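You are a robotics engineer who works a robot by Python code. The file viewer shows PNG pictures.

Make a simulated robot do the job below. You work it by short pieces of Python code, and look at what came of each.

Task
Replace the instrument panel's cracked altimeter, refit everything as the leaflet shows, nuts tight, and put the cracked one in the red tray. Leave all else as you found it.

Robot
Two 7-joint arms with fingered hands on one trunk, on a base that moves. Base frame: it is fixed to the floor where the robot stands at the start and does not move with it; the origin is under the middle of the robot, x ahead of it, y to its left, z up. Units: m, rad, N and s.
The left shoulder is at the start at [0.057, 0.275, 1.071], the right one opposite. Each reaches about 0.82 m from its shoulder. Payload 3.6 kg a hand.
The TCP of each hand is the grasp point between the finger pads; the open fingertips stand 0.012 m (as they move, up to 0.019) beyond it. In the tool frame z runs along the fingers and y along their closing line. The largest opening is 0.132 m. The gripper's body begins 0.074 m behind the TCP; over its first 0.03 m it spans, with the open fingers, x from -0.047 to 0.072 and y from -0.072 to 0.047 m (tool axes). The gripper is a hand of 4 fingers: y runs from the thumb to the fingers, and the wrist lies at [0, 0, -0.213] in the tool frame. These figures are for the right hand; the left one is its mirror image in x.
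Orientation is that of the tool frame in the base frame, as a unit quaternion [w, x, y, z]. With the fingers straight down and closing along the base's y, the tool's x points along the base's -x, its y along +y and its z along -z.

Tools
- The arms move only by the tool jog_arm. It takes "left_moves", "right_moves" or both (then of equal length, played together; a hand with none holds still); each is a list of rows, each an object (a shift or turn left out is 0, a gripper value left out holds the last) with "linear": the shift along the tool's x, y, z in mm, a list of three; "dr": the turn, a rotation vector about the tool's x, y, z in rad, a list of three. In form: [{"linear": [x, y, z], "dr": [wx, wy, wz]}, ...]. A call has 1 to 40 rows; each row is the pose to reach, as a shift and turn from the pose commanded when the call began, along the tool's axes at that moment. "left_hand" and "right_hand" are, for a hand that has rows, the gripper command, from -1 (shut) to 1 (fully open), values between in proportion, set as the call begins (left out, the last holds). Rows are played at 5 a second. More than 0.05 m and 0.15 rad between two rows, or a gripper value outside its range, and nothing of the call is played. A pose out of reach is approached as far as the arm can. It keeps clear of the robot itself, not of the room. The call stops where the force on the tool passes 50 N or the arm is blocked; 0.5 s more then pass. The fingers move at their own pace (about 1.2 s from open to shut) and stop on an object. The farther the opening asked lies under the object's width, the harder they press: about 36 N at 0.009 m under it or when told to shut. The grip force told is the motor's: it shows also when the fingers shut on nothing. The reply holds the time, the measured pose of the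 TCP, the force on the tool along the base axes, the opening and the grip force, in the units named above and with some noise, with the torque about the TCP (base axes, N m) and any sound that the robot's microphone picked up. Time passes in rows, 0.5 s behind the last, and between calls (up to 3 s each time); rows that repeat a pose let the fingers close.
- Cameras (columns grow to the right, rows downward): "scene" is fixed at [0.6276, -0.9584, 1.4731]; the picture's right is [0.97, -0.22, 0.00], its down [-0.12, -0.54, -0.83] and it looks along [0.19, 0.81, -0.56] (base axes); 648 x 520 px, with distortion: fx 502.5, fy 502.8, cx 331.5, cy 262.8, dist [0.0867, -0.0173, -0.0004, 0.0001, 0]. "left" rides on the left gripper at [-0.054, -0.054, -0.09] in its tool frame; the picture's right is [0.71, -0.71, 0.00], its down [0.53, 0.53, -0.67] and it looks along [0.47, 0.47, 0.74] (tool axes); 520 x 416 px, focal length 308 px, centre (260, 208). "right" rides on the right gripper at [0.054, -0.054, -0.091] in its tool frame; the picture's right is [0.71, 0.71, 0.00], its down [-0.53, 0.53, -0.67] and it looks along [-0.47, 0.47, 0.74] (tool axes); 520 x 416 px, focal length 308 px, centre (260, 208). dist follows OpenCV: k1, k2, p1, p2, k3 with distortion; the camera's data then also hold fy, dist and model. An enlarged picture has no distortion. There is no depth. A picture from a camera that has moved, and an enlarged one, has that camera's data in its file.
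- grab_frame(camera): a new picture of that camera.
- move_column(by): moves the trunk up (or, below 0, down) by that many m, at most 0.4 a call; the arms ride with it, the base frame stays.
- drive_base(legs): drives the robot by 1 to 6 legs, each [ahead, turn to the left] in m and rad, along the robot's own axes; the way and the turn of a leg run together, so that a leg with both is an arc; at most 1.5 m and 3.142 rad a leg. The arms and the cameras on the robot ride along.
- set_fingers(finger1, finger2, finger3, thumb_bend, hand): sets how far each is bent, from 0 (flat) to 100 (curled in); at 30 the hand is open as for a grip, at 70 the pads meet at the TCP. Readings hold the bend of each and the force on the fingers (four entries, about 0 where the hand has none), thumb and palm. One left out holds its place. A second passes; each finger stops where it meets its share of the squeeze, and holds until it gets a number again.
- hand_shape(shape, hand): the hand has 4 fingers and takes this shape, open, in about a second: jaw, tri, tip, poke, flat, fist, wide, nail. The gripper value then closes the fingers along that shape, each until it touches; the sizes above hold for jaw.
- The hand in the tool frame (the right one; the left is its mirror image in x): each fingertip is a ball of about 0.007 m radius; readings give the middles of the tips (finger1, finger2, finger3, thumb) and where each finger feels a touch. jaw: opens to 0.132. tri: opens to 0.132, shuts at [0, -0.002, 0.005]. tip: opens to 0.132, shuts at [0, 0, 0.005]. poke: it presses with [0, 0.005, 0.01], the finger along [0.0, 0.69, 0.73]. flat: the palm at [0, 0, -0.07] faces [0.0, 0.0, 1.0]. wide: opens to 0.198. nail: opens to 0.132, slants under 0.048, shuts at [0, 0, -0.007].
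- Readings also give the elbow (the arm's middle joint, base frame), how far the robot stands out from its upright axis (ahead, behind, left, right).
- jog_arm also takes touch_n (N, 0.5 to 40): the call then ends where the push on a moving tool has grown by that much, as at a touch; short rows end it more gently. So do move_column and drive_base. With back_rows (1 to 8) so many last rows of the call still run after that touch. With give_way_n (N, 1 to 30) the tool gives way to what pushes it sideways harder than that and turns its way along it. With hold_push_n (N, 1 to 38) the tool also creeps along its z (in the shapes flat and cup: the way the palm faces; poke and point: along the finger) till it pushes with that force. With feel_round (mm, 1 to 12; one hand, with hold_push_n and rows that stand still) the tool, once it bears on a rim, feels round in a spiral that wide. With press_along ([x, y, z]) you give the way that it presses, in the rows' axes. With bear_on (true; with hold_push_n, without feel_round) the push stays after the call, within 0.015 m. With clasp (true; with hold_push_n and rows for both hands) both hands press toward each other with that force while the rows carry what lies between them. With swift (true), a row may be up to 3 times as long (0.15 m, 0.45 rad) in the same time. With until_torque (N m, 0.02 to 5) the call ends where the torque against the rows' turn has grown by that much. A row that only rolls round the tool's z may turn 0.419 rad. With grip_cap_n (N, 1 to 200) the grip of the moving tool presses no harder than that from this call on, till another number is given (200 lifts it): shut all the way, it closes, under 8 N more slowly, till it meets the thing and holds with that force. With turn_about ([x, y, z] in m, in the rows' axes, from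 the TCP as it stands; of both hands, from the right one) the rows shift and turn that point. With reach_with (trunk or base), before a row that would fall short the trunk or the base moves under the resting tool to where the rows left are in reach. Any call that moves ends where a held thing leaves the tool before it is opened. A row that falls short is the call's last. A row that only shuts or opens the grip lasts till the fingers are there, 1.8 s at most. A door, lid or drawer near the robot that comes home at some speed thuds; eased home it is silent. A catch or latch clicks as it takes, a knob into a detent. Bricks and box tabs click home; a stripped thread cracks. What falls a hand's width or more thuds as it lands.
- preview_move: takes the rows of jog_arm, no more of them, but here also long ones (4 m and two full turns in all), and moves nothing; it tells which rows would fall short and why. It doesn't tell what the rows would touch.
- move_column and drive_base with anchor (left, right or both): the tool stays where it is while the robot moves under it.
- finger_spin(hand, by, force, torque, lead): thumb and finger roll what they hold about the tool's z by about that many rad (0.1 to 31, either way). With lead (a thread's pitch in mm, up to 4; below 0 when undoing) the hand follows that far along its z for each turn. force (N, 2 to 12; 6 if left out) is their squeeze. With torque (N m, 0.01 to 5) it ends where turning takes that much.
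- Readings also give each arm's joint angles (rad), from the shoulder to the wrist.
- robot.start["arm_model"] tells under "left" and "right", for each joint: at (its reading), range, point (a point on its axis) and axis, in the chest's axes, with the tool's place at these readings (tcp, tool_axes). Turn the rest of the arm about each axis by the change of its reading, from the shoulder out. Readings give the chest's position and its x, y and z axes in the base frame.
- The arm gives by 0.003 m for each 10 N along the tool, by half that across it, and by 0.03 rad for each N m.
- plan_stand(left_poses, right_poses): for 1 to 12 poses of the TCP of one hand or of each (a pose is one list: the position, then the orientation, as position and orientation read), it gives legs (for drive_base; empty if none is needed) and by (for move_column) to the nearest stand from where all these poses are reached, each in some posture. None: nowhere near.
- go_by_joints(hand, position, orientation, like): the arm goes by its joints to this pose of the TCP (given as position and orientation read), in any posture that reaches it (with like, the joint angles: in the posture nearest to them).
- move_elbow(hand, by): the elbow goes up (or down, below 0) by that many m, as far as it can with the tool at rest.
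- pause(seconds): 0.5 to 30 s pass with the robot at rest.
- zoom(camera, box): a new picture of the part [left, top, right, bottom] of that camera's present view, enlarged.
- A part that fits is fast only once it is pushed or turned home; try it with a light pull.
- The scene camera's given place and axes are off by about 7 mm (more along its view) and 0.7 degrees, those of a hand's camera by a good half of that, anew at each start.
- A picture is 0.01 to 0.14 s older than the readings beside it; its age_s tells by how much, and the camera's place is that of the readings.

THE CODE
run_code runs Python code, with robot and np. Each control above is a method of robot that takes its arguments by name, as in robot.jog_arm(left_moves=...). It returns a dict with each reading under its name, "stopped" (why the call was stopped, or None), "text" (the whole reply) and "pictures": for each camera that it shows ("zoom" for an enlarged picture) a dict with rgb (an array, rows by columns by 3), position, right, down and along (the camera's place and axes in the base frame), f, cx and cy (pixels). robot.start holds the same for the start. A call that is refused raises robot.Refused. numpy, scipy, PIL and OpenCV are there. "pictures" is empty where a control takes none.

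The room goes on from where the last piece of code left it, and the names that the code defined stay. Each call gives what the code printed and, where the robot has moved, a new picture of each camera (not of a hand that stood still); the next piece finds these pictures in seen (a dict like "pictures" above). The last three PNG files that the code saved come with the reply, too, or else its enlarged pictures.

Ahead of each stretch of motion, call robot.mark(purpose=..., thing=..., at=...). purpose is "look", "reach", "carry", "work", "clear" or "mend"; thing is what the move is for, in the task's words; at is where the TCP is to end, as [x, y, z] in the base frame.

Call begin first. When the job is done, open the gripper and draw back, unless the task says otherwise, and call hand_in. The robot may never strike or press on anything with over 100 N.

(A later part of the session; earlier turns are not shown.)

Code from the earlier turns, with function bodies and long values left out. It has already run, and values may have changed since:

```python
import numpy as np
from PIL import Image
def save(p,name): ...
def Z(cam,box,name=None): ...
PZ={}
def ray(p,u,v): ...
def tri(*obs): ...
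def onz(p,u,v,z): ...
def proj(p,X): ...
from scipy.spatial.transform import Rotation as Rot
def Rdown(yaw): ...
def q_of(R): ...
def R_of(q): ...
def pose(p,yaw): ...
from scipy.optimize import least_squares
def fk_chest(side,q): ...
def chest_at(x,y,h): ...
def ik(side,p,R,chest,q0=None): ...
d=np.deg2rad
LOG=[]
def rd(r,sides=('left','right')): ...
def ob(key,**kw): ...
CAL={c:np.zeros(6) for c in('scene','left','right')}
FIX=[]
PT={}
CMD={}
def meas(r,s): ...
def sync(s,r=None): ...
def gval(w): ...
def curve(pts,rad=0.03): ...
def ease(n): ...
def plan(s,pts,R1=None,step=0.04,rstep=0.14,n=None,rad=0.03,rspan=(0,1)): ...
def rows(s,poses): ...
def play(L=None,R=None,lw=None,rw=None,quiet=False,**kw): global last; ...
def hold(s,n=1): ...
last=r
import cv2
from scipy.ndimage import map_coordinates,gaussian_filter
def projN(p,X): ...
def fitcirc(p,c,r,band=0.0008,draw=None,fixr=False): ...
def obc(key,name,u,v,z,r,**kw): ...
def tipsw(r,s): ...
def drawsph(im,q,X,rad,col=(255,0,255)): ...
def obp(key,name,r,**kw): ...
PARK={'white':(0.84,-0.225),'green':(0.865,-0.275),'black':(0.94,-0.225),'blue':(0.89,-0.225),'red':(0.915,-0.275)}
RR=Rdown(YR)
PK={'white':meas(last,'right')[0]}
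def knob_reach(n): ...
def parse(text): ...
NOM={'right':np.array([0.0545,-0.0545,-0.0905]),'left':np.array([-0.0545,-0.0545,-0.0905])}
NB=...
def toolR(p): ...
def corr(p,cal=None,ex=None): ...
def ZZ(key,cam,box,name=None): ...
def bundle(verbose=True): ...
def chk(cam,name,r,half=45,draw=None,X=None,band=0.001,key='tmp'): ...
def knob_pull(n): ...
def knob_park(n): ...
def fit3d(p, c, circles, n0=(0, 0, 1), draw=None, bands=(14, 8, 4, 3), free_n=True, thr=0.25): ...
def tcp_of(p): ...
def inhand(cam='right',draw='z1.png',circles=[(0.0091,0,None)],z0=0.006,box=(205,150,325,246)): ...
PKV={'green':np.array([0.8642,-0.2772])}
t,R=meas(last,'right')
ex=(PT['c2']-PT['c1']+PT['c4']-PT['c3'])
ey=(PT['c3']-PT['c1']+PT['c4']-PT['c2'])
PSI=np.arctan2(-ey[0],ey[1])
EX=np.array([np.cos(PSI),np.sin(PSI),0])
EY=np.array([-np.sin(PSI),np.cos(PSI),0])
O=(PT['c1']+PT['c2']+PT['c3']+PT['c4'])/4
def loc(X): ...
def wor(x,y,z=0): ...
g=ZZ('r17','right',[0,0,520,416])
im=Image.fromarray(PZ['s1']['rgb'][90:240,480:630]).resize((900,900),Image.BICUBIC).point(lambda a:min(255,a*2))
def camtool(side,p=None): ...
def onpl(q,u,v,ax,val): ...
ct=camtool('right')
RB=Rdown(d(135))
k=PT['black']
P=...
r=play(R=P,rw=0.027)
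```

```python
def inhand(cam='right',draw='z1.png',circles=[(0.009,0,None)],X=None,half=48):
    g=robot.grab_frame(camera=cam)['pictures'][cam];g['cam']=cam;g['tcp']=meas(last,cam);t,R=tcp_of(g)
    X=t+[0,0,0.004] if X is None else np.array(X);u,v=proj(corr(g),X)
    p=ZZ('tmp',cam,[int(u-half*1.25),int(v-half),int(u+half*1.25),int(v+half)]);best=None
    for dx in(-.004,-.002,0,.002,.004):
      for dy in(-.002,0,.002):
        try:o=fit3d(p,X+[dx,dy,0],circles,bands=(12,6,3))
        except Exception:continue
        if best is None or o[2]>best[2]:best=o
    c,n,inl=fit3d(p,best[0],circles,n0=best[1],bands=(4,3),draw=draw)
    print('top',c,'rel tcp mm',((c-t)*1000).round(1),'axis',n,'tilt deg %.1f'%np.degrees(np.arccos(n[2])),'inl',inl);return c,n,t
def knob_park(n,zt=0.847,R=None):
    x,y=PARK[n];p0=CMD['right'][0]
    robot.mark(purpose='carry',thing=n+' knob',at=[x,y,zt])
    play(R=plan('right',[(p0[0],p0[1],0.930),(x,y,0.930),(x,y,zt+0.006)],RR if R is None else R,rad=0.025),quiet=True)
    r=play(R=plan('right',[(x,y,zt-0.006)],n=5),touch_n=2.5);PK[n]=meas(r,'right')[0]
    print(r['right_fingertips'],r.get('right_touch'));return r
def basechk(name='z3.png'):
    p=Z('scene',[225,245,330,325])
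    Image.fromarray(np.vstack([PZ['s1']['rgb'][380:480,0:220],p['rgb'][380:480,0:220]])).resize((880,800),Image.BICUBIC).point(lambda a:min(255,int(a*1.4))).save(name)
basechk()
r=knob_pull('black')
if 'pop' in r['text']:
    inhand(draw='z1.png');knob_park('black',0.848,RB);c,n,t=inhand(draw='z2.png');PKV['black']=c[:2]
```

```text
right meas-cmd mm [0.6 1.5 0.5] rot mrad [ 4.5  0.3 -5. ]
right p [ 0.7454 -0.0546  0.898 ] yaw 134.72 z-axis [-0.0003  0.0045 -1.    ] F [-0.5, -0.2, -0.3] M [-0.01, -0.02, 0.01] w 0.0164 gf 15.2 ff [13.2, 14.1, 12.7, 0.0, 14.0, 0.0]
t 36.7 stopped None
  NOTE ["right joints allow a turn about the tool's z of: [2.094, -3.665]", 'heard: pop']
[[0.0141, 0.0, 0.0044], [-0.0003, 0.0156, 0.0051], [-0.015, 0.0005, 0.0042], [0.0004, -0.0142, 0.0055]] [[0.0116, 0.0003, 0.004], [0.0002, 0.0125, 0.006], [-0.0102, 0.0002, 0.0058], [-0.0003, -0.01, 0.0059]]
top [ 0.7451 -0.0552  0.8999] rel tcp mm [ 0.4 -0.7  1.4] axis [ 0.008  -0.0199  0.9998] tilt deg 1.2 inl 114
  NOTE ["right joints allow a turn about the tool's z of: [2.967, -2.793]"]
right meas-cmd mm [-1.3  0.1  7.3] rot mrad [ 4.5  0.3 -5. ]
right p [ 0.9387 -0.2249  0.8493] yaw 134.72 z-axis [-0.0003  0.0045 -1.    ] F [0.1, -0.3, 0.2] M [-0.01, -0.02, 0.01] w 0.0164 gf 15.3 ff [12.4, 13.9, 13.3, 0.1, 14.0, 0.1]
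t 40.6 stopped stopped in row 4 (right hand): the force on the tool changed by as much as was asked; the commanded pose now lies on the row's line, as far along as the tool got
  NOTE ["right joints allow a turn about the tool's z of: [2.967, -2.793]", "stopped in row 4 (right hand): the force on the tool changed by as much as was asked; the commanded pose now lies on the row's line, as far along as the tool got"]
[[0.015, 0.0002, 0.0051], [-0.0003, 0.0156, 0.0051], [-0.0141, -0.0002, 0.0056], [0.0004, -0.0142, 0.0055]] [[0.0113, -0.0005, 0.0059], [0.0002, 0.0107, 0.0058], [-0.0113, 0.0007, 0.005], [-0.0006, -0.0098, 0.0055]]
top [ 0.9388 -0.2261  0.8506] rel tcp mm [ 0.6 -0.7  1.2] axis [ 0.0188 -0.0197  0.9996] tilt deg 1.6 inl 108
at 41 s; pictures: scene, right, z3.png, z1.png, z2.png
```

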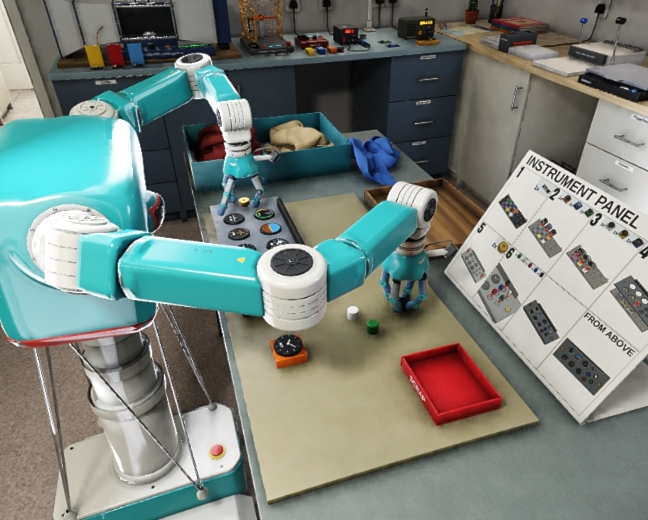

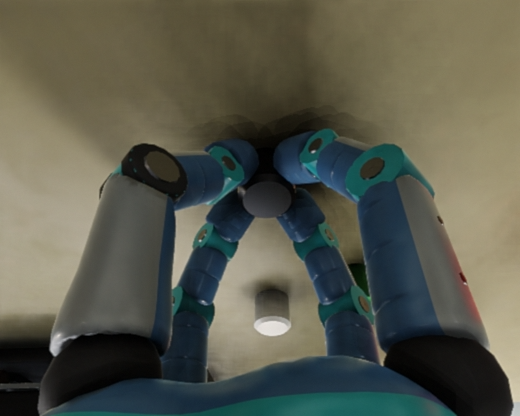

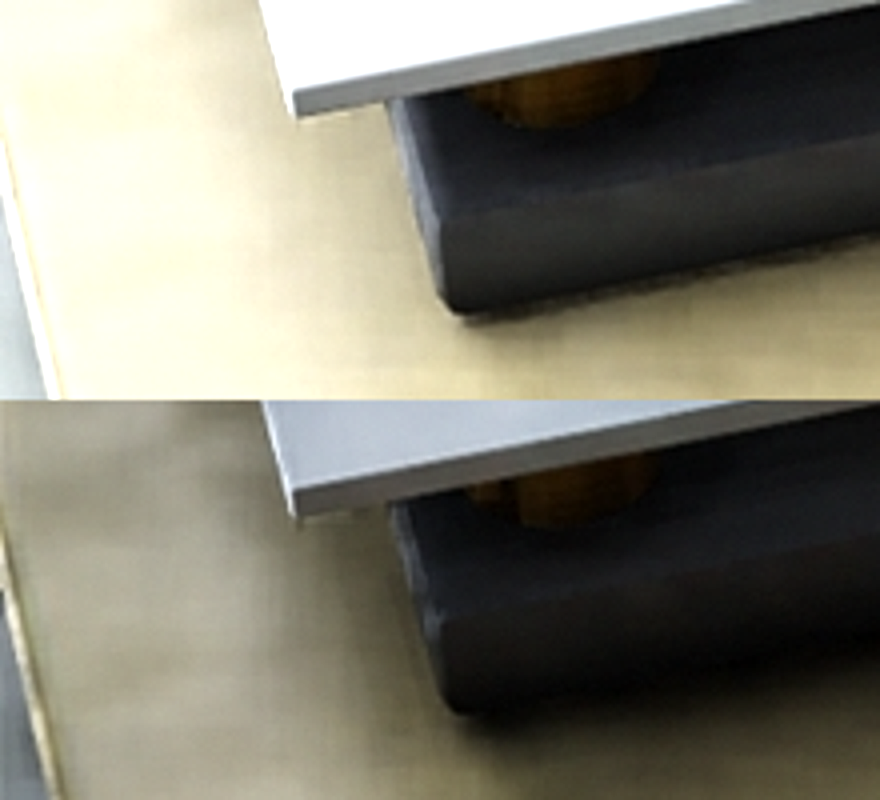

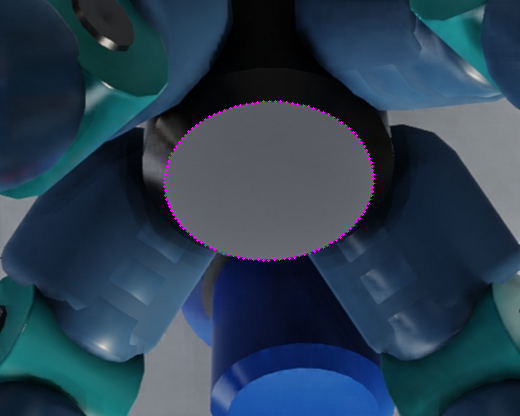

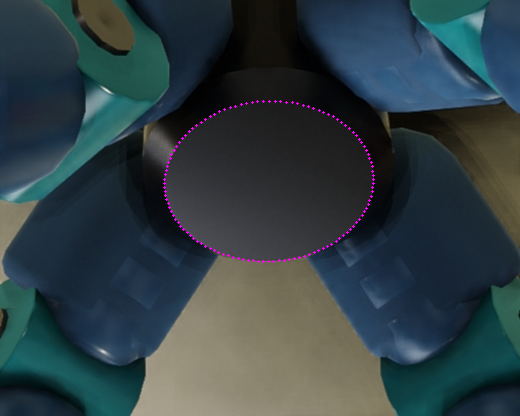

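```python
def play(L=None,R=None,lw=None,rw=None,quiet=False,**kw):
    global last
    if L and R:
        n=max(len(L),len(R));L=L+[L[-1]]*(n-len(L));R=R+[R[-1]]*(n-len(R))
    a={}
    if L: a['left_moves']=rows('left',L)
    if R: a['right_moves']=rows('right',R)
    if lw is not None: a['left_hand']=gval(lw)
    if rw is not None: a['right_hand']=gval(rw)
    r=robot.jog_arm(**a,**kw);last=r;LOG.append(r['text'])
    for s,P in(('left',L),('right',R)):
        if P:
            CMD[s]=P[-1];p,Rm=meas(r,s)
            if not quiet: print(s,'meas-cmd mm',((p-P[-1][0])*1000).round(1),'rot mrad',(Rot.from_matrix(Rm@P[-1][1].T).as_rotvec()*1000).round(1))
            if 'hold_push_n' in kw or 'give_way_n' in kw: CMD[s]=(p,P[-1][1])
            elif r['stopped']:
                a0=P[-2][0] if len(P)>1 else p;dv=P[-1][0]-a0
                CMD[s]=(P[-1][0]+dv*((p-P[-1][0])@dv)/(dv@dv),P[-1][1]) if dv@dv>1e-10 and np.linalg.norm(np.cross(p-P[-1][0],dv))/np.linalg.norm(dv)<0.003 else (p,Rm)
    if not quiet or r['stopped']: rd(r,[s for s,P in(('left',L),('right',R)) if P])
    notes(r);return r
def notes(r):
    ex=[l for l in r['text'].split('\n') if not l.startswith(('left_','right_','t:','trunk','robot x','stands','chest','left joints','right joints','stopped in'))]
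    if ex: print('  NOTE',ex)
def knob_reach(n,z=0.884,w=0.034):
    k=PT[n];p0=CMD['right'][0]
    robot.mark(purpose='reach',thing=n+' knob',at=[float(k[0]),float(k[1]),z])
    P=hold('right',2)+plan('right',[(p0[0],p0[1],0.932),(k[0],k[1],0.932),(k[0],k[1],z)],RR,rad=0.025)
    return play(R=P,rw=w)
for n in('blue','red'):
    r=knob_reach(n)
    c,nn,t=inhand(draw=None,X=PT[n])
    if np.linalg.norm((c-t)[:2])>0.003 or max(r['right_finger forces'])>1: print('CHECK');break
    r=knob_pull(n)
    if 'pop' not in r['text']: print('NO POP');break
    knob_park(n,0.848);c,nn,t=inhand(draw='z2.png');PKV[n]=c[:2]
    if nn[2]<np.cos(d(6)): print('TILT');break
```

```text
right meas-cmd mm [2.2 1.  1. ] rot mrad [-0.7 -1.9 -6.1]
right p [ 0.6996 -0.0592  0.885 ] yaw 139.65 z-axis [ 0.0019 -0.0007 -1.    ] F [0.4, 0.1, 0.1] M [-0.01, -0.02, 0.0] w 0.0328 gf 0.1 ff [0.0, 0.0, 0.1, 0.0, 0.0, 0.1]
t 44.9 stopped None
top [ 0.698  -0.0604  0.8867] rel tcp mm [-0.8 -1.1  1.6] axis [ 0.0033 -0.0025  1.    ] tilt deg 0.2 inl 112
right meas-cmd mm [1.8 1.2 0.4] rot mrad [-0.7 -1.9 -6.1]
right p [ 0.6992 -0.059   0.8974] yaw 139.65 z-axis [ 0.0019 -0.0007 -1.    ] F [-0.7, 0.1, -0.3] M [0.0, 0.03, -0.05] w 0.0151 gf 10.6 ff [9.0, 11.5, 11.3, 0.0, 11.2, 0.1]
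t 48.0 stopped None
  NOTE ['heard: pop']
[[0.0135, -0.0004, 0.0049], [-0.0003, 0.0162, 0.0051], [-0.0151, -0.0007, 0.006], [0.0001, -0.0124, 0.0051]] [[0.0097, 0.0006, 0.0055], [-0.0012, 0.0137, 0.0061], [-0.0117, 0.0002, 0.0068], [-0.0018, -0.0088, 0.0063]]
right meas-cmd mm [2.7 1.  6.6] rot mrad [ 0.   0.  -6.1]
right p [ 0.8927 -0.224   0.8486] yaw 139.65 z-axis [ 0. -0. -1.] F [0.3, -0.6, 1.7] M [0.01, 0.02, -0.01] w 0.0152 gf 12.4 ff [9.7, 13.7, 13.8, 0.0, 12.4, 0.0]
t 52.1 stopped stopped in row 4 (right hand): the force on the tool changed by as much as was asked; the commanded pose now lies on the row's line, as far along as the tool got
[[0.0135, -0.0004, 0.0049], [-0.0003, 0.0162, 0.0051], [-0.0149, 0.0, 0.0051], [0.0001, -0.0124, 0.0051]] [[0.0099, 0.0003, 0.0059], [-0.001, 0.0134, 0.006], [-0.0114, 0.0002, 0.0056], [-0.0021, -0.0085, 0.0056]]
top [ 0.8909 -0.2249  0.8499] rel tcp mm [-1.3 -0.9  1.3] axis [-0.0155 -0.011   0.9998] tilt deg 1.1 inl 116
right meas-cmd mm [2.2 0.4 0.3] rot mrad [-0.7 -1.9 -6.1]
right p [ 0.6515 -0.0638  0.8843] yaw 139.65 z-axis [ 0.0019 -0.0007 -1.    ] F [-0.4, -0.2, -0.5] M [0.02, -0.02, -0.04] w 0.0349 gf 0.1 ff [0.0, 0.0, 0.0, 0.1, 0.1, 0.0]
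t 56.1 stopped None
top [ 0.651  -0.0651  0.8853] rel tcp mm [ 0.5 -0.9  1. ] axis [ 0.0037 -0.0039  1.    ] tilt deg 0.3 inl 92
right meas-cmd mm [ 0.6 -0.1  0.3] rot mrad [-0.7 -1.9 -4.2]
right p [ 0.6499 -0.0643  0.8973] yaw 139.76 z-axis [ 0.0019 -0.0007 -1.    ] F [0.2, 1.0, -0.1] M [0.0, 0.02, 0.01] w 0.0176 gf 15.6 ff [13.6, 12.8, 13.1, 0.0, 12.4, 0.0]
t 58.9 stopped None
  NOTE ['heard: pop']
[[0.0138, -0.0002, 0.0051], [-0.0001, 0.0149, 0.0043], [-0.014, -0.0003, 0.0056], [-0.0003, -0.0124, 0.0048]] [[0.0107, -0.0001, 0.0049], [0.0007, 0.0115, 0.0051], [-0.0107, 0.0006, 0.0057], [0.0002, -0.0101, 0.0056]]
right meas-cmd mm [1.1 0.5 6.8] rot mrad [-0.7 -1.9 -6.1]
right p [ 0.9161 -0.2745  0.8488] yaw 139.65 z-axis [ 0.0019 -0.0007 -1.    ] F [-1.1, 0.7, 1.2] M [0.01, -0.01, 0.0] w 0.0177 gf 15.0 ff [13.5, 12.5, 13.6, 0.1, 13.3, 0.0]
t 63.1 stopped stopped in row 4 (right hand): the force on the tool changed by as much as was asked; the commanded pose now lies on the row's line, as far along as the tool got
[[0.0138, -0.0002, 0.0051], [-0.0001, 0.0149, 0.0043], [-0.014, -0.0003, 0.0056], [0.0006, -0.0137, 0.0042]] [[0.0116, 0.0001, 0.0053], [0.0001, 0.0113, 0.0049], [-0.0102, 0.0002, 0.0048], [-0.0001, -0.0099, 0.0043]]
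top [ 0.9158 -0.2748  0.8499] rel tcp mm [ 0.1 -0.4  0.9] axis [0.0157 0.0062 0.9999] tilt deg 1.0 inl 109
at 63 s; pictures: scene, right, z2.png
```

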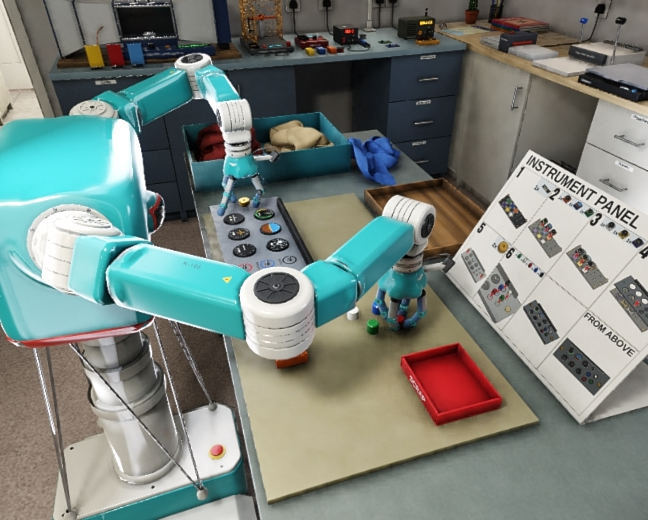

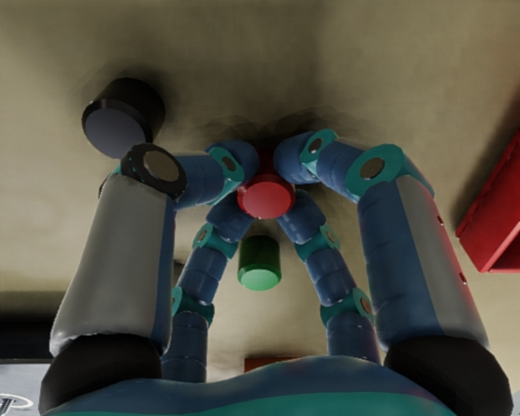

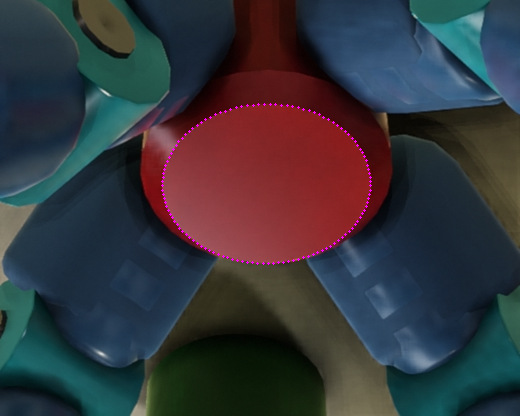

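```python
c,rr=chk('left','nutL',0.00325,draw='z1.png');t,R=tcp_of(PZ['tmp']);print('nut rel tcp',(c-t)*1000,'tool',R.T@(c-t)*1000, CMD['left'][0])
off=(c-t)[:2]
k=PT['nutR'];p0=CMD['right'][0]
robot.mark(purpose='reach',thing='right nut',at=[float(k[0]),float(k[1]),0.925])
PR=hold('right',2)+plan('right',[(p0[0],p0[1],0.935),(k[0],k[1],0.935),(k[0],k[1],0.925)],RR,rad=0.03)
pl=CMD['left'][0]+np.r_[off,0.0]
PL=plan('left',[pl],n=4)
r=play(L=PL,R=PR,rw=0.034,lw=0.040)
c,rr=chk('left','nutL',0.00325,draw='z1.png');t,R=tcp_of(PZ['tmp']);print('nut rel tcp',(c-t)*1000,'tool',R.T@(c-t)*1000, r['left_fingertips'])
ZZ('r18','right',[215,90,325,178],'z2.png');obp('r18','nutR',0.00325)
ZZ('r19','right',[0,0,260,208],'z3.png');
```

```text
nutL [0.6754 0.2165 0.8821] d mm [ 0.2 -0.4  0. ] r 3.27 120
nut rel tcp [-1.3612 -1.7365  0.6989] tool [ 2.2049 -0.0619 -0.701 ] [0.6754 0.2177 0.882 ]
left meas-cmd mm [ 2.1  0.5 -0.4] rot mrad [ 0.8 -1.8  5.4]
right meas-cmd mm [ 0.6 -0.1 -1.9] rot mrad [-0.7 -1.9 -6.1]
left p [0.6762 0.2165 0.8816] yaw 50.31 z-axis [ 0.0018  0.0009 -1.    ] F [0.0, -0.3, -0.5] M [-0.01, 0.0, 0.02] w 0.0399 gf 0.1 ff [0.0, 0.1, 0.0, 0.1, 0.0, 0.0]
right p [ 0.7065 -0.1623  0.9231] yaw 139.65 z-axis [ 0.0019 -0.0007 -1.    ] F [-0.7, -0.8, -0.2] M [-0.01, 0.03, 0.02] w 0.0349 gf 0.1 ff [0.0, 0.1, 0.0, 0.0, 0.0, 0.0]
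t 66.8 stopped None
nutL [0.6754 0.2161 0.8821] d mm [ 0.2 -0.8  0. ] r 3.27 120
nut rel tcp [-0.4025 -0.4787  0.2981] tool [ 0.6245  0.0037 -0.3   ] [[-0.0921, 0.0005, -0.0061], [-0.0001, 0.0269, 0.0048], [0.0921, -0.0004, -0.0069], [-0.0001, -0.0271, 0.0054]]
r18 nutR [218.3 245.1] r 3.23 inl 120 [ 0.7064 -0.1615  0.8821]
at 67 s; pictures: scene, right, left, z1.png, z2.png, z3.png
```

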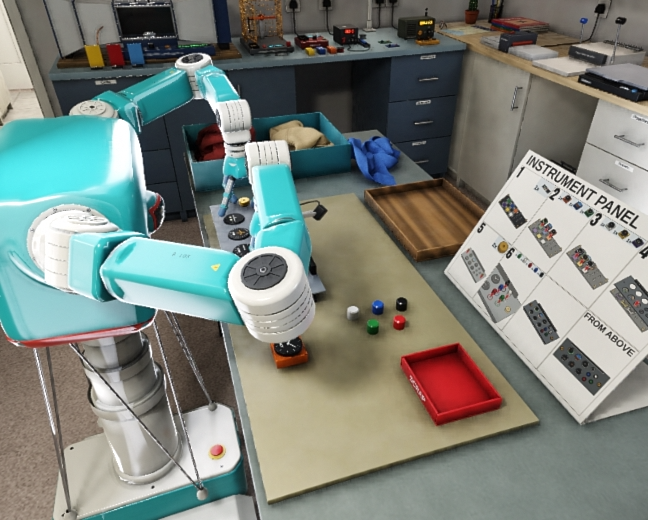

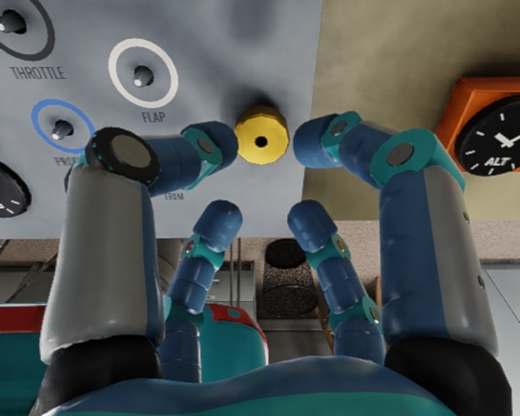

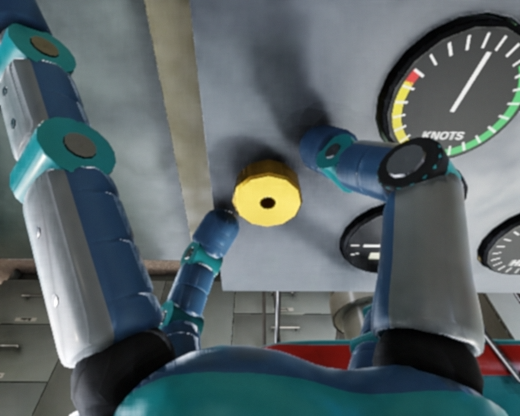

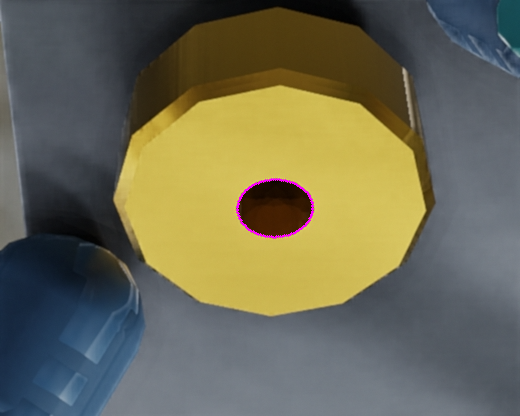

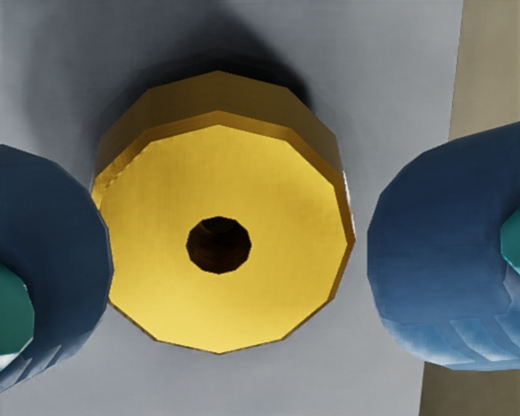

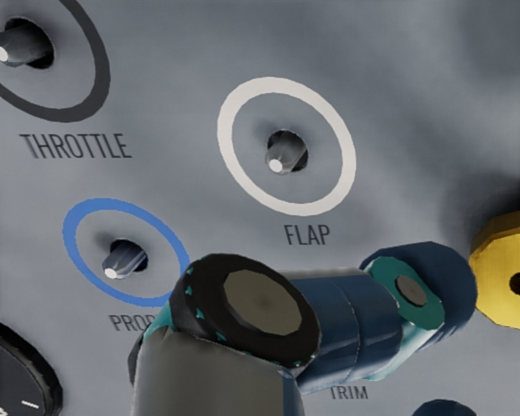

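```python
def nutpose(cam,X,draw='z1.png',half=52):
    g=robot.grab_frame(camera=cam)['pictures'][cam];g['cam']=cam;g['tcp']=meas(last,cam);t,R=tcp_of(g)
    X=np.array(X);u,v=proj(corr(g),X)
    p=ZZ('tmp',cam,[int(u-half*1.25),int(v-half),int(u+half*1.25),int(v+half)])
    # yellow top face: find the dark bore first
    best=None
    for dx in np.arange(-.006,.0061,.002):
      for dy in(-.002,0,.002):
        try:o=fitcirc(p,X+[dx,dy,0],0.00325,band=0.0012)
        except Exception:continue
        sc=o[2]-abs(o[1]-0.00325)*100000
        if best is None or sc>best[0]:best=(sc,o)
    c,rr,inl=fitcirc(p,best[1][0],best[1][1],band=0.0005,draw=draw)
    o=corr(p)['position'];dv=c-o
    # the point on that ray that is nearest to the vertical through X
    s=((X-o)[:2]@dv[:2])/(dv[:2]@dv[:2]);cz=o+s*dv
    print('bore on plane',c,'r %.2f'%(rr*1000),inl,'| on axis',cz,'| tcp',t);return c,cz,t
nutpose('left',PT['nutL'])
robot.mark(purpose='work',thing='left nut',at=[0.6755,0.2165,0.883])
r=robot.finger_spin(hand='left',by=-6.28,lead=-1.0,force=10);last=r;notes(r);rd(r,['left']);print(r['left_fingertips'],r.get('left_touch'))
nutpose('left',PT['nutL'],draw='z2.png');
```

```text
bore on plane [0.6754 0.2161 0.8821] r 3.26 120 | on axis [0.6753 0.2161 0.8819] | tcp [0.6758 0.2166 0.8818]
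  NOTE ['fingers rolled: -3.351', 'strokes: 4', 'stopped: the grip shut on nothing']
left p [0.6696 0.216  0.8821] yaw 2.07 z-axis [-0.0098 -0.0122 -0.9999] F [-1.8, -0.6, 0.8] M [0.02, 0.02, 0.02] w 0.0008 gf 0.1 ff [0.0, 0.8, 0.0, 0.0, 0.7, 0.1]
t 111.8 stopped the grip shut on nothing
[[-0.0943, -0.0002, -0.0084], [0.0004, 0.0091, 0.0057], [0.0946, -0.0002, -0.0076], [0.0001, -0.0048, 0.0056]] [None, [-0.0063, 0.0066, 0.0053], None, [-0.0062, -0.0043, 0.005]]
bore on plane [0.6779 0.2191 0.8821] r 3.33 119 | on axis [0.6776 0.2193 0.8816] | tcp [0.6702 0.2163 0.8827]
at 112 s; pictures: scene, left, z1.png, z2.png
```

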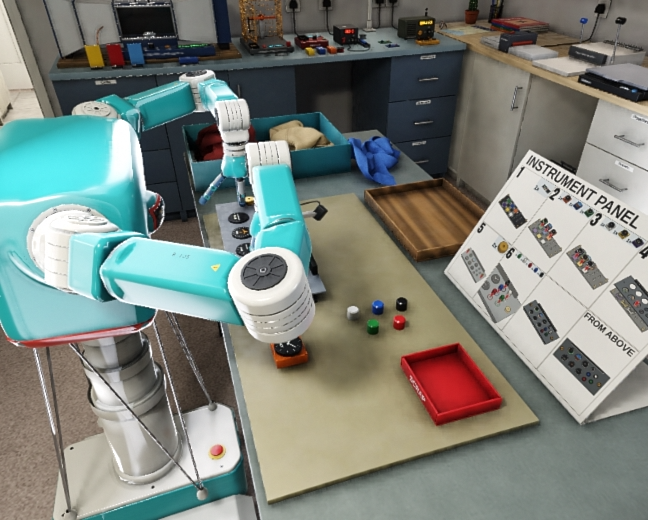

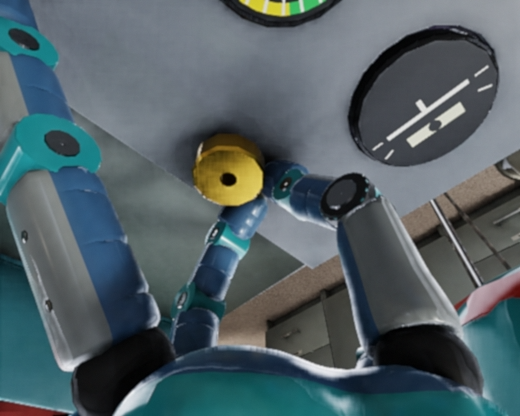

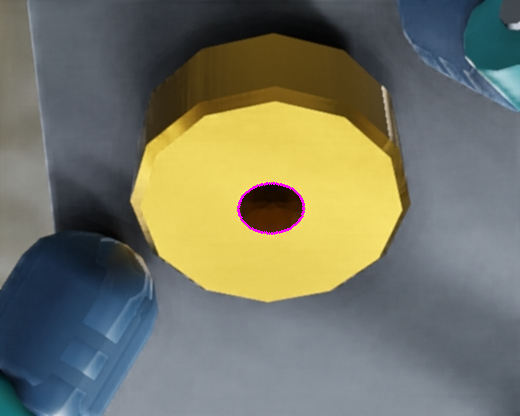

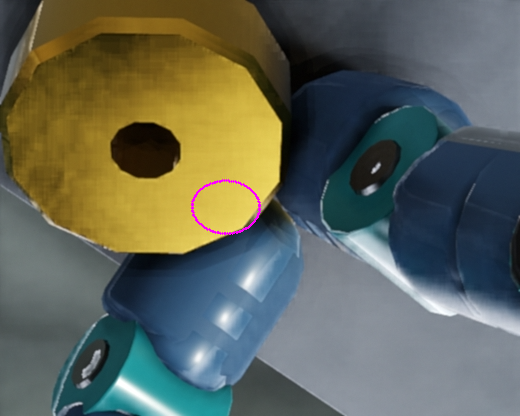

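```python
print(last['text'])
p=ZZ('l9','left',[165,115,295,219],'z1.png');print('nut',onz(corr(p),253,258,0.8821))
p=ZZ('l10','left',[250,210,370,306],'z2.png')
chk('right','nutR',0.00325)
basechk()
```

```text
t: 111.8
left_position: [0.6696, 0.216, 0.8821]
left_orientation: [-0.005, -0.018, 1.0, -0.006]
left_wrist_force: [-1.8, -0.6, 0.8]
left_mean force: [-3.35, 0.51, 0.06]
left_wrist_torque: [0.02, 0.02, 0.02]
left_grip_width: 0.0008
left_grip_force: 0.1
left_shape: tip
left_bend: [7.0, 69.0, 8.0, 70.0]
left_finger forces: [0.0, 0.8, 0.0, 0.0, 0.7, 0.1]
left_fingertips: [[-0.0943, -0.0002, -0.0084], [0.0004, 0.0091, 0.0057], [0.0946, -0.0002, -0.0076], [0.0001, -0.0048, 0.0056]]
left_touch: [-, [-0.0063, 0.0066, 0.0053], -, [-0.0062, -0.0043, 0.005]]
left_joint angles: [1.449, 1.012, -1.108, 2.243, -1.457, 1.613, -0.093]
left_elbow: [0.6056, 0.5005, 1.0811]
right_position: [0.707, -0.1624, 0.9227]
right_orientation: [0.0, 0.939, -0.345, 0.001]
right_wrist_force: [-0.1, 0.3, 0.5]
right_mean force: [0.09, -0.03, -0.02]
right_wrist_torque: [0.0, -0.01, 0.05]
right_grip_width: 0.0349
right_grip_force: 0.1
right_shape: jaw
right_bend: [60.0, 60.0, 60.0, 59.0]
right_finger forces: [0.1, 0.0, 0.0, 0.0, 0.1, 0.0]
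right_fingertips: [[0.0226, 0.0, 0.0049], [-0.0001, 0.0229, 0.0045], [-0.0246, 0.0008, 0.0055], [-0.0008, -0.0232, 0.0044]]
right_joint angles: [1.381, 1.119, -0.904, 2.257, -1.37, 1.752, 0.681]
right_elbow: [0.671, -0.4443, 1.0808]
trunk travel left (down, up): [-0.324, 0.352]
robot x, y, heading: [0.3379, 0.0107, 0.094]
stands out: [0.458, 0.261, 0.521, 0.556]
chest position: [0.3554, 0.0159, 1.0473]
chest axes: [[0.9925, 0.0934, -0.0794], [-0.0937, 0.9956, 0.0], [0.0791, 0.0074, 0.9968]]
fingers rolled: -3.351
strokes: 4
stopped: the grip shut on nothing
nut [0.6881 0.2197 0.8821]
nutR [ 0.7073 -0.1601  0.8821] d mm [1.4 2.  0. ] r 3.23 120
at 112 s; pictures: z1.png, z2.png, z3.png
```

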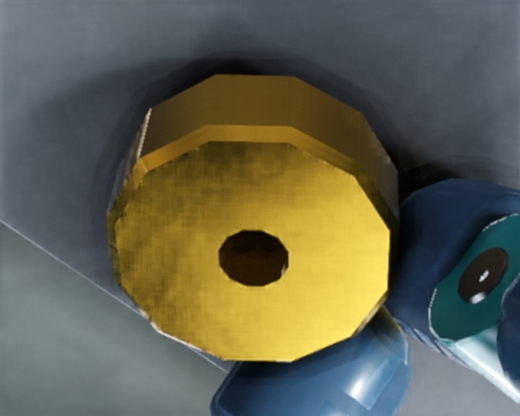

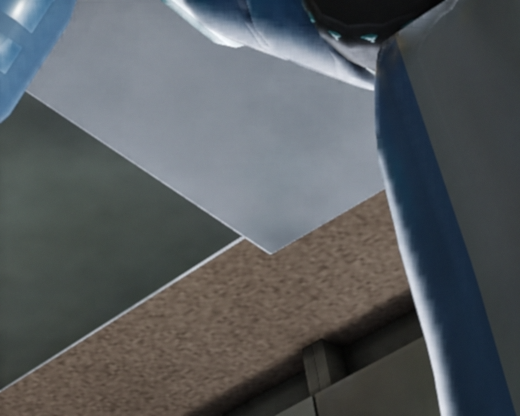

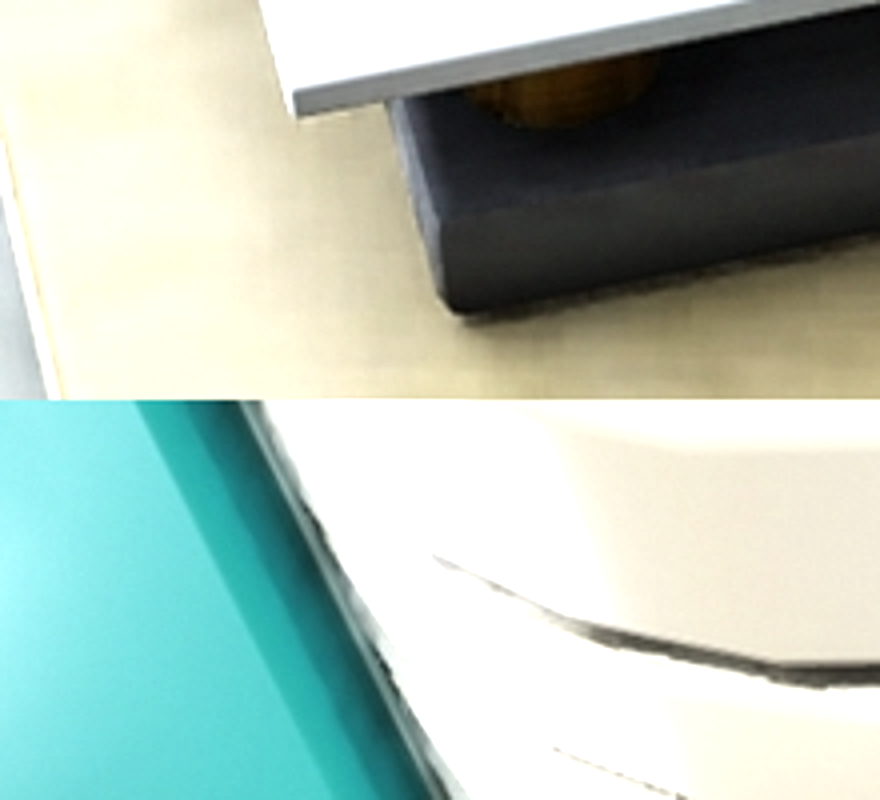

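```python
def fitcirc(p,c,r,band=0.0008,draw=None,fixr=False,gmin=2.0):
    q=corr(p);img=gaussian_filter(p['rgb'].astype(float),(0.8,0.8,0));c=np.array(c,float);H,W=img.shape[:2]
    th=np.linspace(0,2*np.pi,120,endpoint=False);D=np.stack([np.cos(th),np.sin(th),0*th],1)
    for it,b in enumerate((band,band*0.6,band*0.4)):
        rr=r+np.linspace(-b,b,41);X=c+rr[None,:,None]*D[:,None,:];uv=projN(q,X)
        ok=((uv[...,0]>1)&(uv[...,0]<W-2)&(uv[...,1]>1)&(uv[...,1]<H-2)).all(1)
        V=np.stack([map_coordinates(img[...,k],[uv[...,1],uv[...,0]],order=1,mode='nearest') for k in range(3)],-1)
        px=np.linalg.norm(uv[:,1]-uv[:,0],axis=1)
        G=np.linalg.norm(np.gradient(V,axis=1),axis=2)/px[:,None];j=G[:,2:-2].argmax(1)+2;g=G.max(1)
        ok&=(g>0.25*np.median(g[ok]))&(g>gmin)
        if ok.sum()<15: raise ValueError('no edge')
        E=X[np.arange(120),j][ok][:,:2];r0=r
        s=least_squares(lambda x:np.r_[np.linalg.norm(E-x[:2],axis=1)-x[2],(x[2]-r0)*(100 if fixr else 0)],[c[0],c[1],r],loss='cauchy',f_scale=0.00012,x_scale=0.001)
        c[:2]=s.x[:2];r=s.x[2]
    inl=(np.abs(s.fun[:-1])<0.0002).sum()
    if draw:
        im=p['rgb'].copy()
        for u,v in projN(q,c+r*D): cv2.circle(im,(int(round(u)),int(round(v))),1,(255,0,255),-1)
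        Image.fromarray(im).save(draw)
    return c,r,inl
def bore(cam,X,draw=None,half=56):
    # finds the nut's top face and bore; returns the view and the bore's centre on the plane z=X[2]
    g=robot.grab_frame(camera=cam)['pictures'][cam];g['cam']=cam;g['tcp']=meas(last,cam)
    X=np.array(X,float);u,v=proj(corr(g),X)
    p=ZZ('tmp',cam,[int(u-half*1.25),int(v-half),int(u+half*1.25),int(v+half)])
    im=gaussian_filter(p['rgb'].astype(float),(2,2,0));yel=((im[...,0]-im[...,2])>50)&(im[...,0]>95)&(im[...,1]>0.65*im[...,0])
    from scipy import ndimage as ni
    lab,n=ni.label(yel);big=lab==(np.bincount(lab.ravel())[1:].argmax()+1)
    holes=ni.binary_fill_holes(big)&~big;lab,n=ni.label(holes);h=lab==(np.bincount(lab.ravel())[1:].argmax()+1)
    v,u=ni.center_of_mass(h)
    c,rr,inl=fitcirc(p,onz(corr(p),u,v,X[2]),0.00325,band=0.0007,draw=draw,gmin=6)
    return p,c,rr,inl
NL=np.array([0.6881,0.2197,0.8821])
p,c,rr,inl=bore('left',NL);print(c,rr,inl);NL=c
p,c,rr,inl=bore('right',PT['nutR']);print(c,rr,inl);NR=c
print('c3',onz(corr(PZ['l10']),271,254,0.8654),PT['c3'],'len',np.linalg.norm(NL-NR))
sync('left');p0,R0=CMD['left']
robot.mark(purpose='mend',thing='left nut',at=[0.668,0.216,0.895])
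r=play(L=[(p0+[-0.0015,0,0.003],Rdown(d(2))),(p0+[-0.0015,0,0.008],Rdown(d(2))),(p0+[-0.0015,0,0.013],Rdown(d(2)))])
r=robot.hand_shape(shape='jaw',hand='left');last=r;rd(r)
p,c,rr,inl=bore('left',NL,draw='z1.png');print(c,rr,inl);NL=c
```

```text
[0.6983 0.2142 0.8821] 0.003111623022317897 36
[ 0.7073 -0.1601  0.8821] 0.0032150557698626702 120
c3 [0.602  0.2409 0.8654] [0.5881 0.235  0.8654] len 0.3743799329333477
left meas-cmd mm [ 1.1  1.2 -0.1] rot mrad [ 4.  -1.9  1.1]
left p [0.6692 0.2172 0.895 ] yaw 2.06 z-axis [ 0.0019  0.004  -1.    ] F [-0.2, -0.5, -1.2] M [0.03, -0.01, -0.04] w 0.0 gf 23.2 ff [0.0, 0.0, 0.0, 0.0, 0.0, 0.1]
t 113.2 stopped stopped in row 3 (left hand): the held thing left the tool; the commanded pose is now the measured one
left p [0.6691 0.2171 0.8949] yaw 2.06 z-axis [-0.0001  0.004  -1.    ] F [0.4, -0.2, 1.3] M [0.0, -0.02, 0.01] w 0.1264 gf 0.1 ff [0.0, 0.1, 0.1, 0.1, 0.0, 0.0]
right p [ 0.707  -0.1634  0.9232] yaw 139.65 z-axis [ 0.0019 -0.0007 -1.    ] F [0.8, -0.4, -0.3] M [0.0, 0.0, 0.0] w 0.0349 gf 0.2 ff [0.0, 0.0, 0.1, 0.1, 0.0, 0.0]
t 114.1 stopped None
[0.688  0.2196 0.8821] 0.00328214502757877 120
at 114 s; pictures: scene, left, z1.png
```

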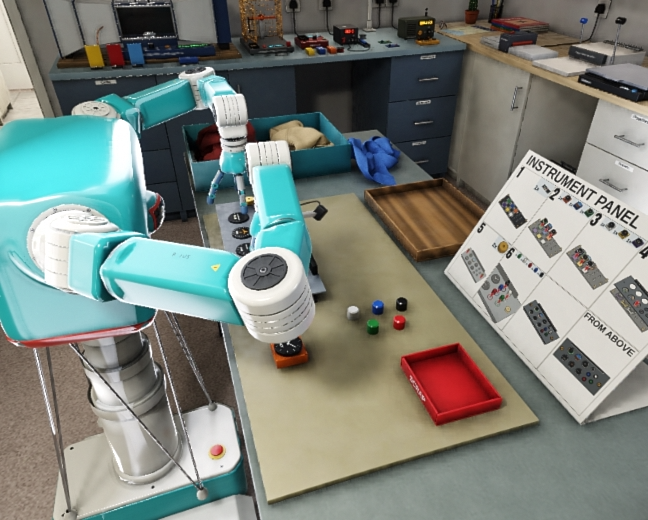

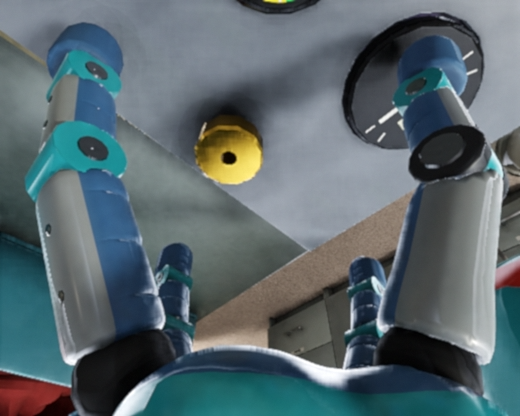

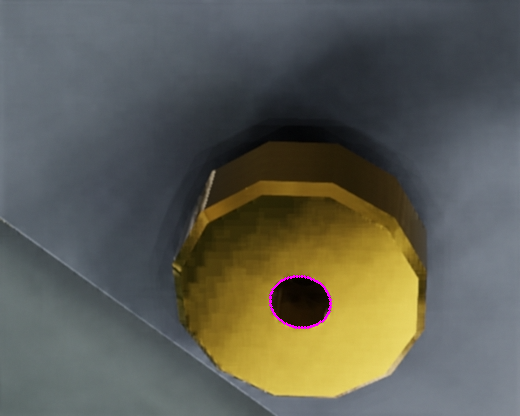

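```python
def bore(cam,X,draw=None,half=56,span=0.004):
    g=robot.grab_frame(camera=cam)['pictures'][cam];g['cam']=cam;g['tcp']=meas(last,cam)
    X=np.array(X,float);u,v=proj(corr(g),X)
    p=ZZ('tmp'+cam,cam,[int(u-half*1.25),int(v-half),int(u+half*1.25),int(v+half)]);q=corr(p)
    im=gaussian_filter(p['rgb'].astype(float),(1,1,0));Y=im[...,0]+im[...,1]
    th=np.linspace(0,2*np.pi,36,endpoint=False);D=np.stack([np.cos(th),np.sin(th),0*th],1);best=(-1e9,None)
    for dx in np.arange(-span,span+1e-6,0.0003):
        for dy in np.arange(-span,span+1e-6,0.0003):
            c=X+[dx,dy,0];a=projN(q,c+0.0026*D);b=projN(q,c+0.0039*D)
            sc=np.sort(map_coordinates(Y,[b[:,1],b[:,0]],order=1)-map_coordinates(Y,[a[:,1],a[:,0]],order=1))[3:20].mean()
            if sc>best[0]:best=(sc,c)
    c,rr,inl=fitcirc(p,best[1],0.00325,band=0.0006,draw=draw,gmin=5)
    return p,c,rr,inl
def rel(cam,X,draw=None):
    p,c,rr,inl=bore(cam,X,draw);t,R=tcp_of(p);print(cam,'nut',c,'r %.2f'%(rr*1000),inl,'rel tcp mm',((c-t)*1000).round(1));return c,c-t
yaw={'left':2.0,'right':140.0}
robot.mark(purpose='reach',thing='both nuts',at=[0.688,0.2196,0.8815])
sync('left')
PL=plan('left',[(NL[0],NL[1],0.895),(NL[0],NL[1],0.8815)],Rdown(d(2)),n=7,rad=0.008)
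PR=plan('right',[(NR[0],NR[1],0.905),(NR[0],NR[1],0.8815)],RR,n=7,rad=0.008)
r=play(L=PL,R=PR,lw=0.042,rw=0.042)
cl,dl=rel('left',NL,'z1.png');cr,dr=rel('right',NR,'z2.png');print(r['left_fingertips'],r['right_fingertips'])
```

```text
left meas-cmd mm [-0.3 -0.2 -0.3] rot mrad [6.  0.1 1.1]
right meas-cmd mm [ 2.3 -0.9 -2.1] rot mrad [-0.7 -1.9 -6.1]
left p [0.6877 0.2194 0.8812] yaw 2.06 z-axis [-0.0001  0.006  -1.    ] F [0.6, 2.4, -1.9] M [0.01, 0.01, 0.0] w 0.0427 gf 0.1 ff [5.4, 4.4, 4.9, 0.0, 0.0, 0.0]
right p [ 0.7096 -0.161   0.8794] yaw 139.65 z-axis [ 0.0019 -0.0007 -1.    ] F [0.7, -0.7, 3.0] M [-0.02, -0.04, -0.01] w 0.0429 gf 0.0 ff [1.8, 0.0, 1.1, 0.0, 0.0, 0.0]
t 116.0 stopped None
left nut [0.6875 0.2207 0.8821] r 3.26 120 rel tcp mm [-0.4  0.8  1.1]
right nut [ 0.708  -0.1601  0.8821] r 3.22 120 rel tcp mm [-1.1  0.9  2. ]
[[-0.0185, -0.0003, 0.0014], [0.0002, 0.018, 0.0023], [0.0177, 0.0002, 0.0018], [-0.0001, -0.0253, 0.0022]] [[0.0281, 0.0001, 0.0049], [-0.0005, 0.027, 0.005], [-0.0275, 0.0002, 0.0053], [0.0002, -0.027, 0.0049]]
at 116 s; pictures: scene, right, left, z1.png, z2.png
```

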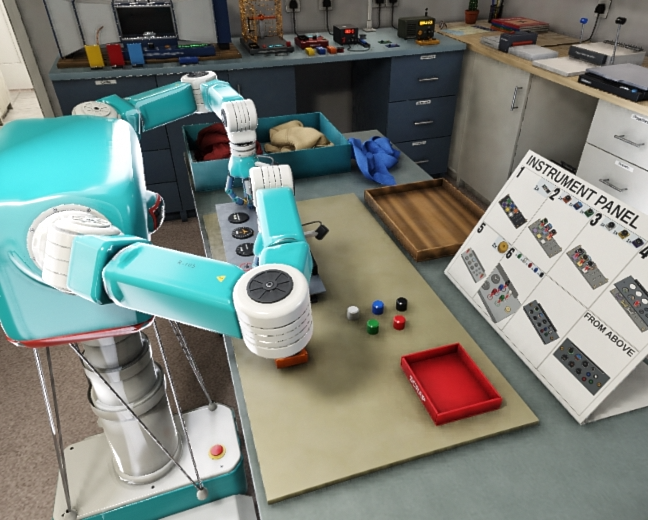

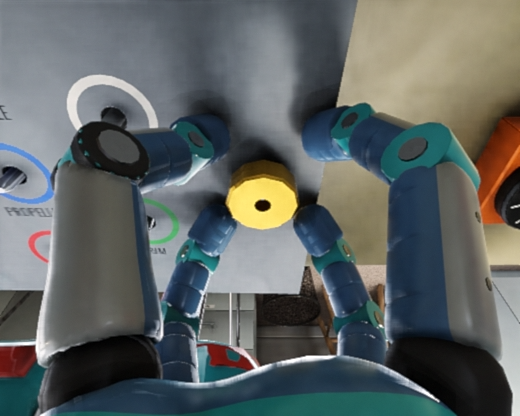

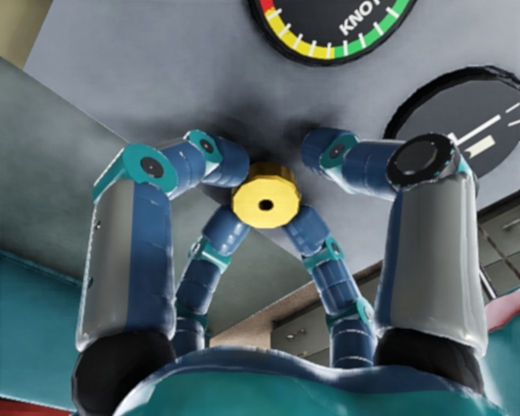

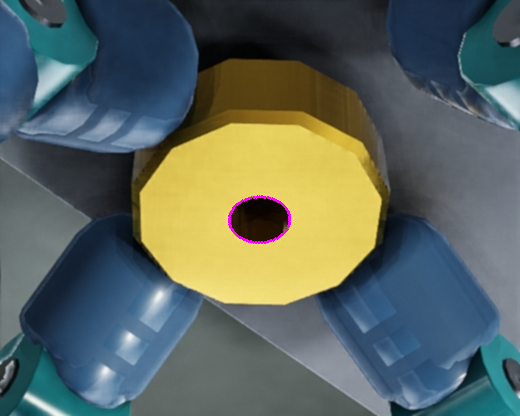

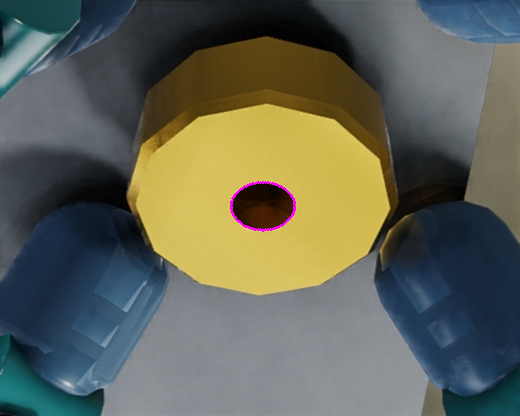

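```python
print('\n'.join(l for l in last['text'].split('\n') if 'touch' in l or 'bend' in l or 'joints allow' in l or 'force' in l))
```

```text
left_wrist_force: [0.6, 2.4, -1.9]
left_grip_force: 0.1
left_bend: [64.0, 65.0, 65.0, 56.0]
left_finger forces: [5.4, 4.4, 4.9, 0.0, 0.0, 0.0]
left_touch: [[-0.0136, -0.001, 0.0012], [-0.0006, 0.0136, 0.002], [0.0141, 0.0006, 0.0023], -]
right_wrist_force: [0.7, -0.7, 3.0]
right_grip_force: 0.0
right_bend: [57.0, 58.0, 58.0, 57.0]
right_finger forces: [1.8, 0.0, 1.1, 0.0, 0.0, 0.0]
right_touch: [[0.0265, 0.0006, 0.0128], -, [-0.0256, -0.0001, 0.0128], -]
left joints allow a turn about the tool's z of: [2.793, -3.142]
right joints allow a turn about the tool's z of: [2.269, -3.665]
at 116 s; pictures: none, as the robot has not moved
```

```python
FIX.append(('c1',2,0.8669,0.0004));bundle(False);print({k:(v*1000).round(1) for k,v in CAL.items()},PT['nutL'],PT['nutR'],PT['c1'],PT['white'])
ZN=PT['nutR'][2]
def twist(dy,dz={},step=0.40,w=None,lead_in=0,dxy={},quiet=False,**kw):
    # dy: yaw change in degrees for each hand (positive = anticlockwise from above = undoing)
    global last
    big=max(abs(np.radians(v)) for v in dy.values());m=1
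    while np.diff(np.r_[0,ease(m)]).max()*big>step: m+=1
    u=np.r_[np.zeros(lead_in),ease(m)];a={}
    for s,v in dy.items():
        p0,R0=CMD[s];sh=np.r_[dxy.get(s,(0,0)),dz.get(s,0)]
        a[s+'_moves']=[{'linear':[float(x) for x in R0.T@sh*t*1000],'dr':[0,0,float(-np.radians(v)*t)]} for t in u]
        if w is not None: a[s+'_hand']=gval(w)
    r=robot.jog_arm(**a,**kw);last=r;LOG.append(r['text'])
    for s,v in dy.items():
        p0,R0=CMD[s];sh=np.r_[dxy.get(s,(0,0)),dz.get(s,0)]
        if r['stopped'] or 'hold_push_n' in kw or 'give_way_n' in kw:
            p,Rm=meas(r,s);ym=np.degrees(np.arctan2(-Rm[0,1],Rm[1,1]));mid=yaw[s]+v/2
            ym=ym+360*np.round((mid-ym)/360);fr=np.clip((ym-yaw[s])/v,0,1) if v else 1
            CMD[s]=(p if('hold_push_n' in kw or 'give_way_n' in kw) else p0+sh*fr,R0@Rot.from_rotvec([0,0,-np.radians(ym-yaw[s])]).as_matrix());yaw[s]=ym
        else:
            CMD[s]=(p0+sh,R0@Rot.from_rotvec([0,0,-np.radians(v)]).as_matrix());yaw[s]+=v
    if not quiet or r['stopped']: rd(r,list(dy))
    notes(r);return r
def touches(r,s):
    t=r.get(s+'_touch')
    print(s,'touch',t,'tips',r[s+'_fingertips'])
robot.mark(purpose='work',thing='both nuts',at=[0.688,0.220,0.882])
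PL=[(CMD['left'][0]+[-0.0002,0.0003,0.0005],CMD['left'][1])]*5
PR=[(CMD['right'][0]+[-0.0011,0.0009,0.002],CMD['right'][1])]*5
r=play(L=PL,R=PR,lw=0,rw=0,grip_cap_n=25);touches(r,'left');touches(r,'right')
try:
    pv=robot.preview_move(left_moves=[{'linear':[0,0,-0.1],'dr':[0,0,-0.4]}]);print(pv['text'][:200])
except robot.Refused as e: print(e)
```

```text
big hdg s2 [ 3.9 -0.4]
cost 29.356952991271385 n 51
{'scene': array([-0.6, -1.7,  7.7, -6.2,  3.6,  6.1]), 'left': array([-3.1,  1.4, -5.7,  8.3,  3.2,  3.1]), 'right': array([-1.2,  0.2,  1.5, -6.9, -6.1,  3.6])} [0.6753 0.217  0.8836] [ 0.7061 -0.1619  0.8836] [ 0.6232 -0.1939  0.8669] [ 0.7272 -0.1061  0.8875]
left meas-cmd mm [-0.5 -0.3 -0.5] rot mrad [4.  0.1 3.1]
right meas-cmd mm [ 2.1 -1.8 -3.4] rot mrad [-1.9  0.7 -6.1]
left p [0.6873 0.2196 0.8815] yaw 2.18 z-axis [-0.0001  0.004  -1.    ] F [-0.1, 0.8, -0.4] M [-0.01, 0.0, 0.01] w 0.0316 gf 24.2 ff [19.8, 19.7, 19.6, 0.0, 19.1, 0.0]
right p [ 0.7083 -0.161   0.8801] yaw 139.65 z-axis [-0.0007 -0.0019 -1.    ] F [-0.2, 0.1, -0.1] M [0.04, -0.01, -0.05] w 0.0249 gf 17.2 ff [14.7, 14.7, 15.2, 0.0, 14.8, 0.1]
t 117.5 stopped None
left touch [[-0.0139, -0.0003, 0.0029], [-0.0012, 0.0124, 0.0028], [0.0131, 0.0011, 0.0028], [0.0006, -0.0138, 0.0025]] tips [[-0.0189, 0.0004, 0.003], [0.0002, 0.0166, 0.0035], [0.0161, 0.0005, 0.0025], [0.0003, -0.0176, 0.0031]]
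right touch [[0.0116, -0.0001, 0.0053], [0.0002, 0.0144, 0.0045], [-0.0151, -0.0004, 0.003], [-0.0003, -0.0119, 0.0041]] tips [[0.0157, -0.0004, 0.0057], [0.0005, 0.0191, 0.0044], [-0.0198, 0.0, 0.0042], [-0.0005, -0.0164, 0.0039]]
every row is in reach
left fingertips at the last pose, as now bent (base frame): [[0.703, 0.227, 0.879], [0.68, 0.234, 0.878], [0.672, 0.212, 0.878], [0.694, 0.203, 0.879]]
at 117 s; pictures: scene, right, left
```

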